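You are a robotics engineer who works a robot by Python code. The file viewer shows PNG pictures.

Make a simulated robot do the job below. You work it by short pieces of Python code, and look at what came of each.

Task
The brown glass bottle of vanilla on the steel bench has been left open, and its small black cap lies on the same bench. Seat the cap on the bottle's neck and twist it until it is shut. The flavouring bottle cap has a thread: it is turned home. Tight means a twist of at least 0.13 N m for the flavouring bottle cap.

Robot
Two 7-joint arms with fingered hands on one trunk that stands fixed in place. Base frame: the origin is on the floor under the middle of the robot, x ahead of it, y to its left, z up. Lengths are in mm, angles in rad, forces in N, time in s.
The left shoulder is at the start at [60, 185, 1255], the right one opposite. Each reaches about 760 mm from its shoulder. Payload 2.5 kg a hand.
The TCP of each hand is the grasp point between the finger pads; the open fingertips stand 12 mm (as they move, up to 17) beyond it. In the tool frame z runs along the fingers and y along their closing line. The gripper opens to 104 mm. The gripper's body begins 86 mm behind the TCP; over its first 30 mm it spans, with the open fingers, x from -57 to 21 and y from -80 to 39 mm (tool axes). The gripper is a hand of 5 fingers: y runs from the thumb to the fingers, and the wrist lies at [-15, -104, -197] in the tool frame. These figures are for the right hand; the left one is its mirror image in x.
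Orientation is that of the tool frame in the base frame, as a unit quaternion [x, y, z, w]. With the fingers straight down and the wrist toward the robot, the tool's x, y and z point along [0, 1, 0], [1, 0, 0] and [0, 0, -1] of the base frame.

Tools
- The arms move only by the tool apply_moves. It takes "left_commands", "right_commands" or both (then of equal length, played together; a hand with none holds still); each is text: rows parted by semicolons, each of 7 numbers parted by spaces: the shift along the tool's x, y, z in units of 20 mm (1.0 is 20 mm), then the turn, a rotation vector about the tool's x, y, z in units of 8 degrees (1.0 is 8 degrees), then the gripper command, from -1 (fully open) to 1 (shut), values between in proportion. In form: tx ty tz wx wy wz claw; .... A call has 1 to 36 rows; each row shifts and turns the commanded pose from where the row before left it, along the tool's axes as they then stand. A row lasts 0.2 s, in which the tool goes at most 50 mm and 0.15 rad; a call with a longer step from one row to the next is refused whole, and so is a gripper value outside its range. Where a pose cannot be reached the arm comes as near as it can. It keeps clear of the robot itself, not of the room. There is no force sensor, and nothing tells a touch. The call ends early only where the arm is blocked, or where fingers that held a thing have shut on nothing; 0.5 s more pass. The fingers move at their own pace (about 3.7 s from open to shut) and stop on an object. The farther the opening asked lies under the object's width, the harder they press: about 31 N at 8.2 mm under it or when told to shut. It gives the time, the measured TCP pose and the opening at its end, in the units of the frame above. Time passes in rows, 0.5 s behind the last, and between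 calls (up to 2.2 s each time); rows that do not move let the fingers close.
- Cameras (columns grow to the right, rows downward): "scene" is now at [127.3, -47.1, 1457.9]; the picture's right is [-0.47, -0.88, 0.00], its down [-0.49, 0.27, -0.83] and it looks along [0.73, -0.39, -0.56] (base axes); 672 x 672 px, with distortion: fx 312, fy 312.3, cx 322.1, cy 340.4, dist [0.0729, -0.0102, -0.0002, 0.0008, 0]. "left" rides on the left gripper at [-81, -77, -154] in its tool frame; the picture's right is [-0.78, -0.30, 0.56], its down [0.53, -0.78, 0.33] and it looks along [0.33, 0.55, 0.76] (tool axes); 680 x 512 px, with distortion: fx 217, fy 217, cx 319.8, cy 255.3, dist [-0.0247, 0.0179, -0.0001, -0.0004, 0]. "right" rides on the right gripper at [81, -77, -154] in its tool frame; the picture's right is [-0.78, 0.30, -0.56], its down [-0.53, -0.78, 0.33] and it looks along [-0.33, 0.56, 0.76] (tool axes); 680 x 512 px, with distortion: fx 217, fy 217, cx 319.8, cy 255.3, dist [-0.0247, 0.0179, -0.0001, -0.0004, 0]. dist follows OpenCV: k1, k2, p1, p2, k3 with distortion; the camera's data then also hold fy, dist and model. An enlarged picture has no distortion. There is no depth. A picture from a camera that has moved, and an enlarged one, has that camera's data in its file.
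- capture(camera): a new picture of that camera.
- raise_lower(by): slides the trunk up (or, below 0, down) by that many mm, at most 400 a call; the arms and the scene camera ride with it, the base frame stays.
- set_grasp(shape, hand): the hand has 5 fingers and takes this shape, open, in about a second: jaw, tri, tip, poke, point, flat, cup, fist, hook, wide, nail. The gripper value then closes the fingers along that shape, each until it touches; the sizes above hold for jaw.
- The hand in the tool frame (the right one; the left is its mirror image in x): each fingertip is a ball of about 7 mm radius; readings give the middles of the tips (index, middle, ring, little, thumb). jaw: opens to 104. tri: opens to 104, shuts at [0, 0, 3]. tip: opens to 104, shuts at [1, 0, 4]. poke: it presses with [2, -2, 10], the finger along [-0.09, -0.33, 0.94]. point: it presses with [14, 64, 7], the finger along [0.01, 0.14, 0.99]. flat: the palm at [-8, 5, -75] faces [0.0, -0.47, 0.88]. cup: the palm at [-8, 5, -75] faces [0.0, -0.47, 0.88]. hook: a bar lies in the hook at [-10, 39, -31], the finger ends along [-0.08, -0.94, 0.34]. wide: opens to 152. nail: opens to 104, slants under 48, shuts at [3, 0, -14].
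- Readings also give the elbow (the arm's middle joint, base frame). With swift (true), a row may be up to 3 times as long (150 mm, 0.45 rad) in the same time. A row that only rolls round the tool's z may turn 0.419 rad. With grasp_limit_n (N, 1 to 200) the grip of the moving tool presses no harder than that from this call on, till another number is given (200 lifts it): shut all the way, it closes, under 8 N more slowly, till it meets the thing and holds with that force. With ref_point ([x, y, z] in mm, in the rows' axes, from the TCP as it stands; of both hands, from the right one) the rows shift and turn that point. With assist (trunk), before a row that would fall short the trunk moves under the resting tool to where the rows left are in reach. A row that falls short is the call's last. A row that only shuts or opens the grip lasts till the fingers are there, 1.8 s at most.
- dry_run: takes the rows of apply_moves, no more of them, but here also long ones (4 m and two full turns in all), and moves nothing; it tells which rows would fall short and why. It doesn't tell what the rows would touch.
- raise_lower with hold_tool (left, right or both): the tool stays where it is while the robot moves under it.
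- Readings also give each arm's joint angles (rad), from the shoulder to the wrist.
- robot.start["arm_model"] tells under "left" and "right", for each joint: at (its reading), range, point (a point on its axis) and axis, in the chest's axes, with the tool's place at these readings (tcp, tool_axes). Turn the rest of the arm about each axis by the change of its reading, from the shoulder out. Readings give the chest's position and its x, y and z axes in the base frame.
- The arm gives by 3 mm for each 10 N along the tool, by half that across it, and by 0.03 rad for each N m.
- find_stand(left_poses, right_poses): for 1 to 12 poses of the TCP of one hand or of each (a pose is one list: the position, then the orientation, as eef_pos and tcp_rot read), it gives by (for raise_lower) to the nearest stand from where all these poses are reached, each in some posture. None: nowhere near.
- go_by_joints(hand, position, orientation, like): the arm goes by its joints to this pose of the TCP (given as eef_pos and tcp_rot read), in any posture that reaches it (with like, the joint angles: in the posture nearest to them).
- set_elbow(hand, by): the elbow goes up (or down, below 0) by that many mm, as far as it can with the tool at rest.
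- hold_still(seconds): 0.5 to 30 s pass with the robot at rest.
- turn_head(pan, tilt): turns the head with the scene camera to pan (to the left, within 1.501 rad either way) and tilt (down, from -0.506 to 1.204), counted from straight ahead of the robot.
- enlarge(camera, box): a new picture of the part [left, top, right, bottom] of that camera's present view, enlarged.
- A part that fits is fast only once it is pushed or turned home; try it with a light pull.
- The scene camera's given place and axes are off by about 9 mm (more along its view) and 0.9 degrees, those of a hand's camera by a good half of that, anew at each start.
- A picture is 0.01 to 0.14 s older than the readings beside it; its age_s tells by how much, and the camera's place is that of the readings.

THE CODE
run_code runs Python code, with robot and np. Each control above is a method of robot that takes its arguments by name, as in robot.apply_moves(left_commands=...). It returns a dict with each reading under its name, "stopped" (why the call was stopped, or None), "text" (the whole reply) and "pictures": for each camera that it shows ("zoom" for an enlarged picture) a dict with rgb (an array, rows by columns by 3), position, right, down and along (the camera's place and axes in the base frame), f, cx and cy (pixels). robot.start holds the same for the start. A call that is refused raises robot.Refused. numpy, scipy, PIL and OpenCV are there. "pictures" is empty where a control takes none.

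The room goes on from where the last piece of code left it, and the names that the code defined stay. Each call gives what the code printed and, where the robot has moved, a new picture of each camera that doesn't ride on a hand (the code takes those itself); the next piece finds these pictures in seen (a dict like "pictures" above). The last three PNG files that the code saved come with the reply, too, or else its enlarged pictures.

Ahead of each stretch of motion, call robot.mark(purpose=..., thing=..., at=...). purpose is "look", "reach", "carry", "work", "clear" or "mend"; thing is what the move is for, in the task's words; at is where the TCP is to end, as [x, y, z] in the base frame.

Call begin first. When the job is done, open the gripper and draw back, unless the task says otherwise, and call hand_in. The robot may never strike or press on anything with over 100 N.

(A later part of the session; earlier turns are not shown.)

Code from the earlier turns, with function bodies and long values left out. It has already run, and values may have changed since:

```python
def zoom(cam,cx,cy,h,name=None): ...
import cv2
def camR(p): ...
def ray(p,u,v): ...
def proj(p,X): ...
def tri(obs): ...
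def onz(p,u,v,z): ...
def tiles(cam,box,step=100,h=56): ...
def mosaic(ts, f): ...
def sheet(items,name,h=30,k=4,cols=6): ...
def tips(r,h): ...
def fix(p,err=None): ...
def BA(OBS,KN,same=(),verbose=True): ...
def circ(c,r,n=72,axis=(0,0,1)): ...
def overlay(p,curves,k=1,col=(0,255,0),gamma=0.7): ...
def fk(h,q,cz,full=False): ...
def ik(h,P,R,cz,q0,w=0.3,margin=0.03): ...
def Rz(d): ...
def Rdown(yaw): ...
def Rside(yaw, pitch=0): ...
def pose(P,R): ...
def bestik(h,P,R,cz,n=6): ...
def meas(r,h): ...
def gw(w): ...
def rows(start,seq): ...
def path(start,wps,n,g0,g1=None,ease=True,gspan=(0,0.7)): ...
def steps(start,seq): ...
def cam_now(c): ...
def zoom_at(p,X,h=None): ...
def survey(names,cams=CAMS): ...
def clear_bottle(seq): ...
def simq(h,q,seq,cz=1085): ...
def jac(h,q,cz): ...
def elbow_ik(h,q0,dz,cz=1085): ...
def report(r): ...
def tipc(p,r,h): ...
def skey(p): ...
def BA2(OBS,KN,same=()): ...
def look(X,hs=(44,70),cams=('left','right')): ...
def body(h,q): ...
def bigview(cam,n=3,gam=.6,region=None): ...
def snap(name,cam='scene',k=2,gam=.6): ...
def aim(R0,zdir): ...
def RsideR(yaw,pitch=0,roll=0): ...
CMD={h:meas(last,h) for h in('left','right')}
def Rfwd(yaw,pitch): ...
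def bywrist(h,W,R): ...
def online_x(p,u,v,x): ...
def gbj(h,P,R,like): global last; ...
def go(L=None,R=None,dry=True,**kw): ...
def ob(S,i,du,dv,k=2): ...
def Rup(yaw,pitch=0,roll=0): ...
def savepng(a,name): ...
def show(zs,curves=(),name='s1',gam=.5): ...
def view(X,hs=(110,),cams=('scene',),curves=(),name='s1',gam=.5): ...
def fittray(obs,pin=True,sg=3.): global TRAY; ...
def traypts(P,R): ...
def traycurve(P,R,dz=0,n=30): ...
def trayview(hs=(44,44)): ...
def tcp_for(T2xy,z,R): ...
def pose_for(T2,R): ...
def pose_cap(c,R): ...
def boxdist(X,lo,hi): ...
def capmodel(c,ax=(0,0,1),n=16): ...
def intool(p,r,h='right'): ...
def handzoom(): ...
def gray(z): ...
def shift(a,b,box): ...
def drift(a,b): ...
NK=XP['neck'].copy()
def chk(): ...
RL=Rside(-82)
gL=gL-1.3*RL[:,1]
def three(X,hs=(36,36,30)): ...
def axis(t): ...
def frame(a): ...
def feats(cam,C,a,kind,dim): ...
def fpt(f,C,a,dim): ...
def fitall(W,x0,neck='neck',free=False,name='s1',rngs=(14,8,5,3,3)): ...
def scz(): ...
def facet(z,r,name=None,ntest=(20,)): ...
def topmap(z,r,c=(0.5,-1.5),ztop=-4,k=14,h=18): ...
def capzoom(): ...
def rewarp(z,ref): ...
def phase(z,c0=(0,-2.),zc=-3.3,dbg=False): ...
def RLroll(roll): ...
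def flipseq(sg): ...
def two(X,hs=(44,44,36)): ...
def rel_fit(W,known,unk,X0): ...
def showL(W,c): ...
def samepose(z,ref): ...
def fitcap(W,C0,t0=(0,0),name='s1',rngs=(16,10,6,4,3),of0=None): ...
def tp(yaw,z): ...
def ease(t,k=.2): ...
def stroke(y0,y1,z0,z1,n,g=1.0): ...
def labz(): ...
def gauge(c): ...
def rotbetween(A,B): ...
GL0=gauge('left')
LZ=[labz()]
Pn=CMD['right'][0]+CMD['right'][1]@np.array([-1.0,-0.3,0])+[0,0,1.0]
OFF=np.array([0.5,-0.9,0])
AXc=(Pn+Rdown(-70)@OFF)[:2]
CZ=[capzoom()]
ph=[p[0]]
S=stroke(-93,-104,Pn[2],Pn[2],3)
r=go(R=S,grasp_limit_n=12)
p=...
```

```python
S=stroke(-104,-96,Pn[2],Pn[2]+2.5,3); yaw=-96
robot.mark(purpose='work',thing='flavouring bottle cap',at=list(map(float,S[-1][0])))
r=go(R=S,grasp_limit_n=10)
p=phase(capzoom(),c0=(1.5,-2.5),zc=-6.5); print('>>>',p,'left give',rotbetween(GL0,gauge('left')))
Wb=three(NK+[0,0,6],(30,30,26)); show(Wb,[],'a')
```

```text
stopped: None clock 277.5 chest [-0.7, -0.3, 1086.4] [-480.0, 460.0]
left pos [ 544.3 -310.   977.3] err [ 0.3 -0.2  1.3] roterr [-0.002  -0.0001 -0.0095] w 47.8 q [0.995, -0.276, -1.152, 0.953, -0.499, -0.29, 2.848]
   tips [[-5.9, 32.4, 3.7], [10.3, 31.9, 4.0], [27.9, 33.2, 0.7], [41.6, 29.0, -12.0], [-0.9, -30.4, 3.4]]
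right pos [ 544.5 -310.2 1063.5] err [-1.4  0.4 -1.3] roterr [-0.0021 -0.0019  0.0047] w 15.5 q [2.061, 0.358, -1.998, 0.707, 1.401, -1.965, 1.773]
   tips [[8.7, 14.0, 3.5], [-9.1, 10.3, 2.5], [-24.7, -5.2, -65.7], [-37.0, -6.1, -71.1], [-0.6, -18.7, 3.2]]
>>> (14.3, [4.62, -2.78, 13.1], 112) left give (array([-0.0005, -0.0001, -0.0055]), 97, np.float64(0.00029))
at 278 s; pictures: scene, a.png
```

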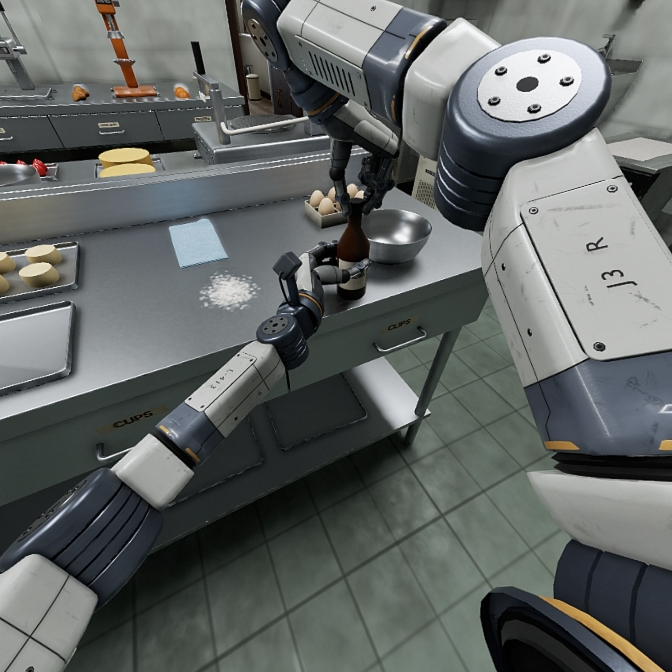

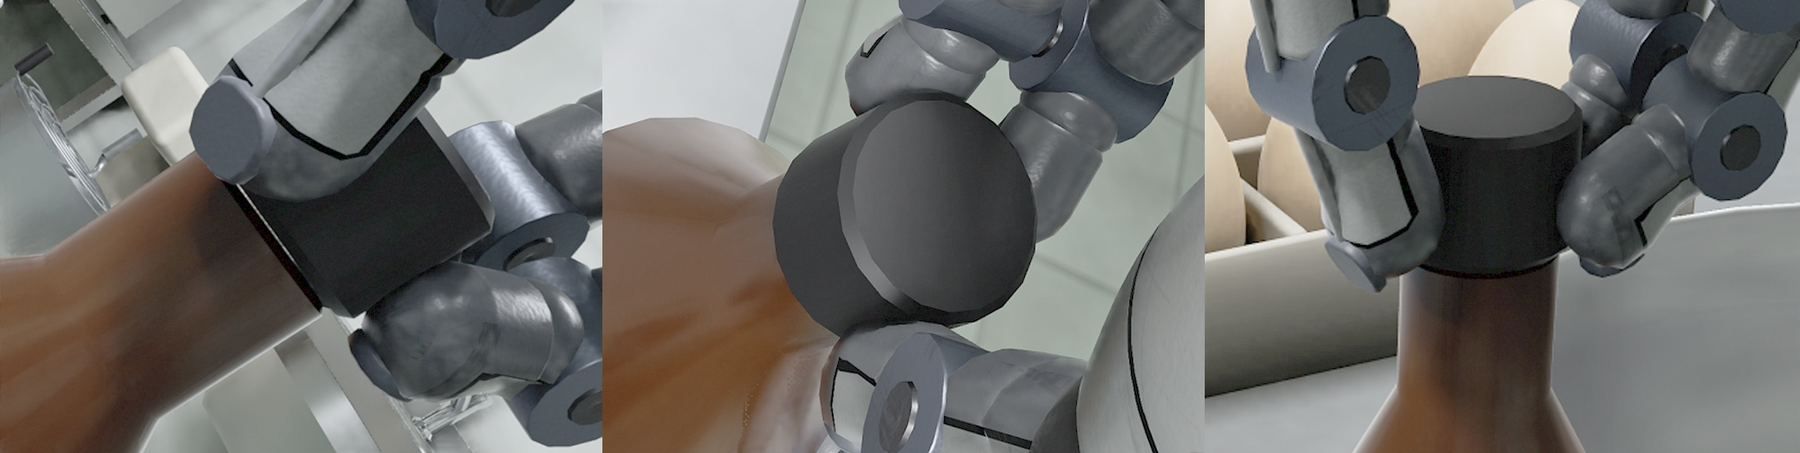

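```python
print('left give',rotbetween(GL0,gauge('left')))
print(phase(capzoom(),c0=(3.5,-2.5),zc=-6.5))
GRa=gauge('right')
LZ.append(labz()); savepng(np.hstack([cv2.resize(z['rgb'],(600,600)) for z in [LZ[0],LZ[-2],LZ[-1]]]),'c')
```

```text
left give (array([-0.0005, -0.0001, -0.0055]), 97, np.float64(0.00029))
(14.2, [4.62, -2.77, 13.1], 113)
at 278 s; pictures: c.png
```

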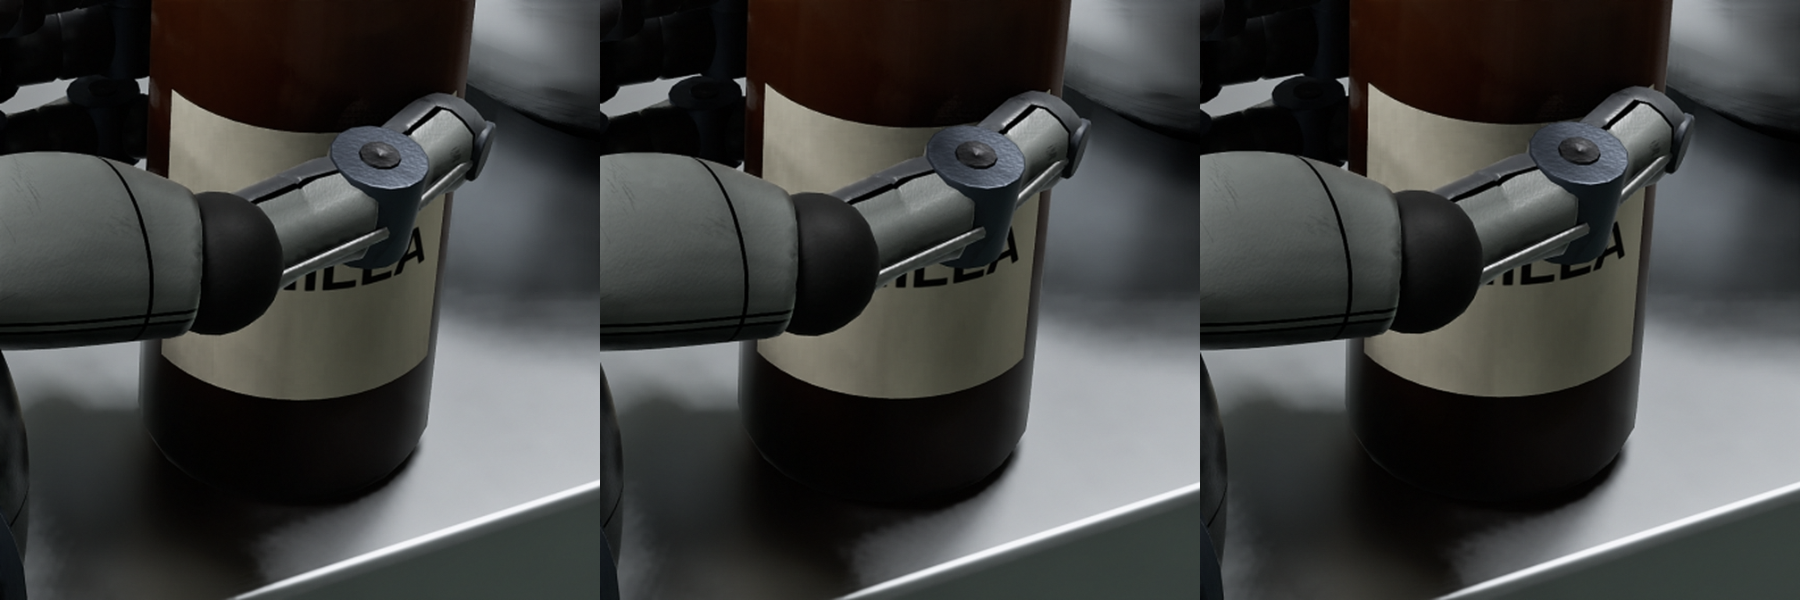

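```python
Pr,Rr=CMD['right']; endR=np.array([485,-345,1150.])
robot.mark(purpose='clear',thing='flavouring bottle cap',at=list(map(float,endR)))
r=go(R=[(Pr,Rr,gw(48))])
print('left give after release',rotbetween(GL0,gauge('left')),'right loaded vs free',rotbetween(gauge('right'),GRa)); print(phase(capzoom(),c0=(1.5,-2.5),zc=-5.0))
Rs_=path(CMD['right'],[(Pr+[0,0,35],Rdown(-92)),(endR,Rdown(-55))],12,gw(48),gw(70))
print(steps(CMD['right'],Rs_)); print(robot.dry_run(right_commands=rows(CMD['right'],Rs_))['text'])
Wb=three(NK+[0,0,6],(30,30,26)); show(Wb,[],'a')
```

```text
stopped: None clock 279.0 chest [-0.9, -0.1, 1086.4] [-480.0, 460.0]
left pos [ 544.4 -309.6  977.3] err [0.4 0.2 1.3] roterr [-0.0029 -0.0012 -0.0025] w 47.5 q [0.991, -0.278, -1.15, 0.955, -0.504, -0.297, 2.848]
   tips [[-5.9, 32.4, 3.7], [10.7, 32.2, 4.0], [26.8, 32.7, 1.5], [41.6, 29.0, -12.0], [0.9, -31.4, 3.2]]
right pos [ 543.1 -309.8 1063.9] err [-2.8  0.8 -0.9] roterr [ 0.      0.     -0.0033] w 47.8 q [2.061, 0.353, -1.998, 0.696, 1.401, -1.969, 1.772]
   tips [[9.2, 31.0, 4.2], [-8.8, 30.9, 3.7], [-24.8, -6.7, -56.3], [-35.6, -7.6, -62.3], [0.8, -31.2, 2.9]]
left give after release (array([-0.0002, -0.0004, -0.    ]), 109, np.float64(0.00013)) right loaded vs free (array([-0.0002,  0.0008,  0.0051]), 91, np.float64(0.00025))
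(12.5, [3.03, -3.36, 12.92], 156)
(np.float64(16.9), np.float64(0.087))
every row is in reach
right fingertips at the last pose, as now bent (base frame): [[509.0, -366.0, 1146.0], [495.0, -376.0, 1146.0], [460.0, -354.0, 1206.0], [450.0, -360.0, 1212.0], [466.0, -319.0, 1147.0]]
at 279 s; pictures: scene, a.png
```

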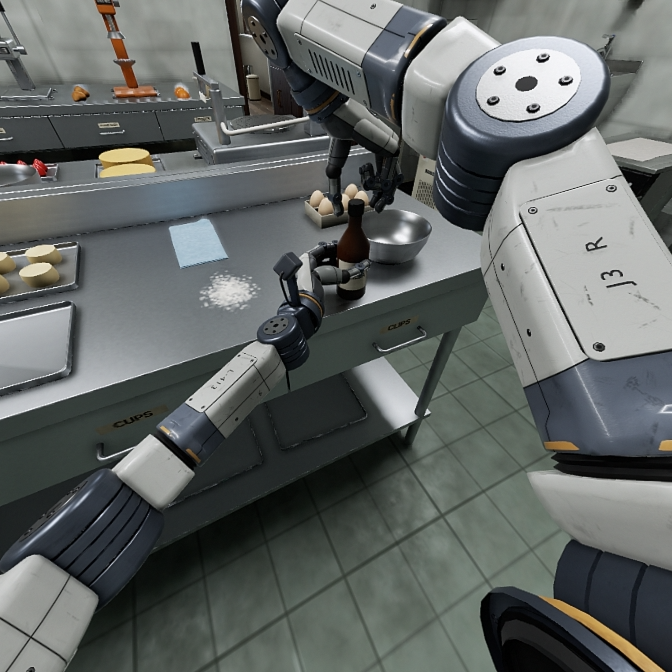

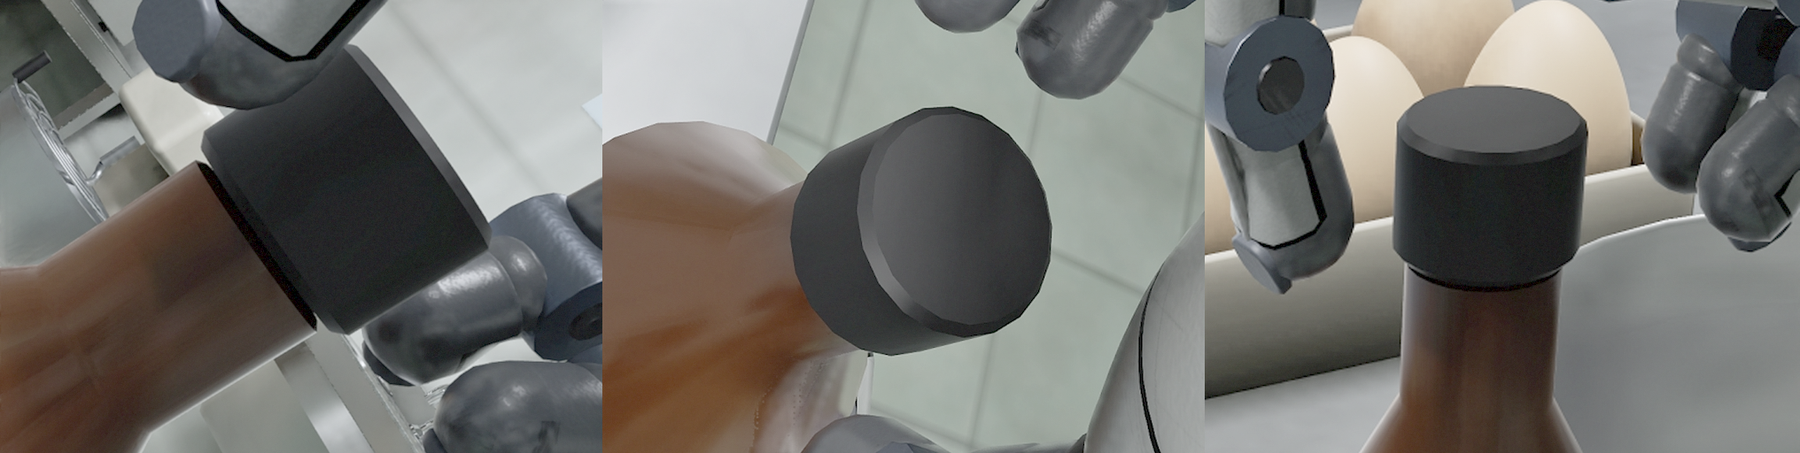

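```python
endL=gL-140*RL[:,2]+np.array([-15,0,25.])
robot.mark(purpose='clear',thing='flavouring bottle cap',at=list(map(float,endR)))
Ls=[(gL,RL,gw(44+(94-44)*min(1,(i+1)/9))) for i in range(12)]
r=go(L=Ls,R=Rs_)
print(r['left_gripper_width'])
if r['left_gripper_width']>80:
    robot.mark(purpose='clear',thing='bottle of vanilla',at=list(map(float,endL)))
    r=go(L=path(CMD['left'],[(gL-60*RL[:,2],RL),(endL,RL)],10,gw(94)))
p=cam_now('scene')
z1=zoom_at(p,NK+[0,0,6],30); z2=zoom_at(p,np.array([545,-310,980.]),70); z3=zoom_at(cam_now('left'),np.array([545,-310,1000.]),70)
show([z1,z2,z3],[],'a',gam=.7)
```

```text
stopped: None clock 281.9 chest [-0.8, -0.2, 1086.3] [-480.0, 460.0]
left pos [ 544.8 -309.4  977.1] err [0.8 0.4 1.1] roterr [-0.0011  0.0009 -0.0025] w 93.9 q [0.991, -0.278, -1.15, 0.955, -0.504, -0.295, 2.848]
   tips [[-5.4, 53.9, 4.2], [10.7, 53.3, 3.9], [26.0, 54.7, 0.4], [43.2, 55.2, -16.9], [-0.2, -54.9, 2.3]]
right pos [ 484.3 -346.5 1150.2] err [-0.7 -1.5  0.2] roterr [ 0.0031 -0.0032  0.0029] w 68.4 q [2.424, 0.799, -1.927, 1.299, 1.398, -1.834, 1.223]
   tips [[9.2, 42.3, 3.9], [-8.8, 42.2, 3.8], [-25.1, -7.6, -55.5], [-35.6, -7.6, -62.3], [-0.8, -41.3, 2.6]]
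93.9
stopped: None clock 284.2 chest [-0.8, -0.1, 1086.8] [-480.0, 460.0]
left pos [ 509.9 -169.  1001.3] err [0.4 2.1 0.3] roterr [-0.0023  0.0039  0.0006] w 93.9 q [0.923, 0.288, -1.155, 1.716, -0.108, -0.494, 2.597]
   tips [[-5.4, 53.9, 4.2], [10.7, 53.3, 3.9], [26.0, 54.7, 0.4], [43.2, 55.2, -16.9], [-0.2, -54.9, 2.3]]
right pos [ 484.5 -346.4 1150. ] err [-0.5 -1.4 -0. ] roterr [ 0.0031 -0.0032  0.0029] w 68.4 q [2.423, 0.801, -1.929, 1.3, 1.398, -1.833, 1.227]
   tips [[9.2, 42.3, 3.9], [-8.8, 42.2, 3.8], [-25.1, -7.6, -55.5], [-35.6, -7.6, -62.3], [-0.8, -41.3, 2.6]]
at 284 s; pictures: scene, a.png
```

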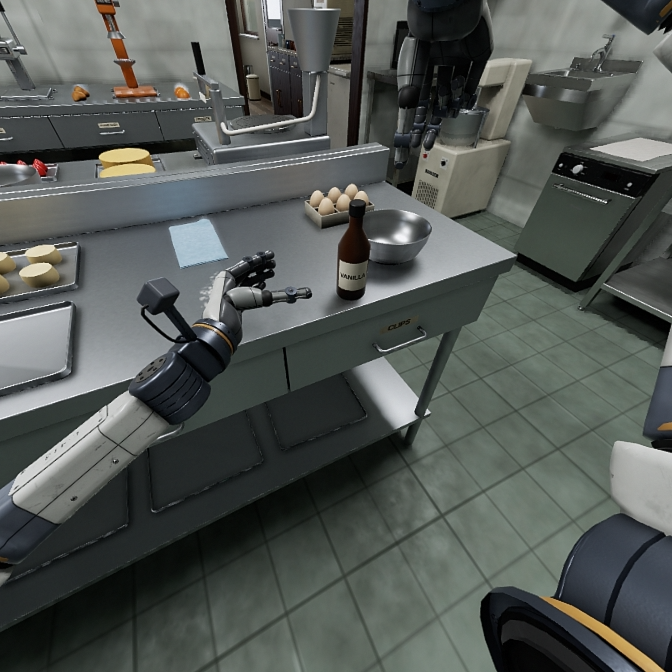

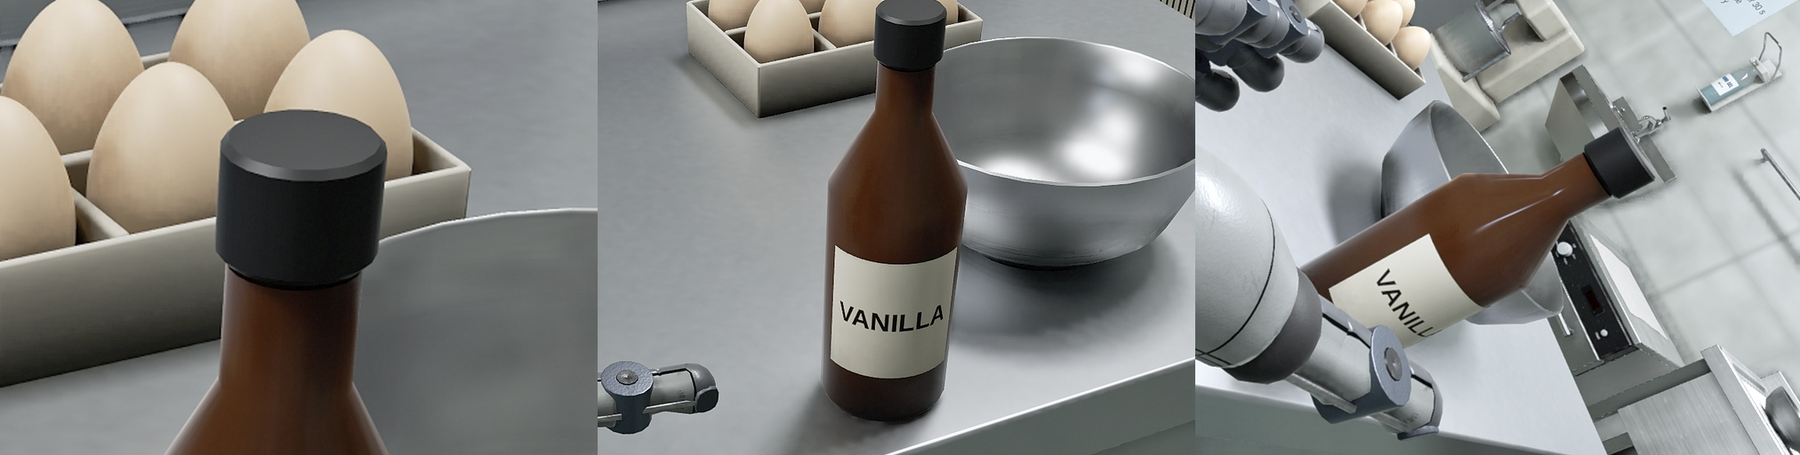

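Request:
hand_in()

```text
Handed in.
```

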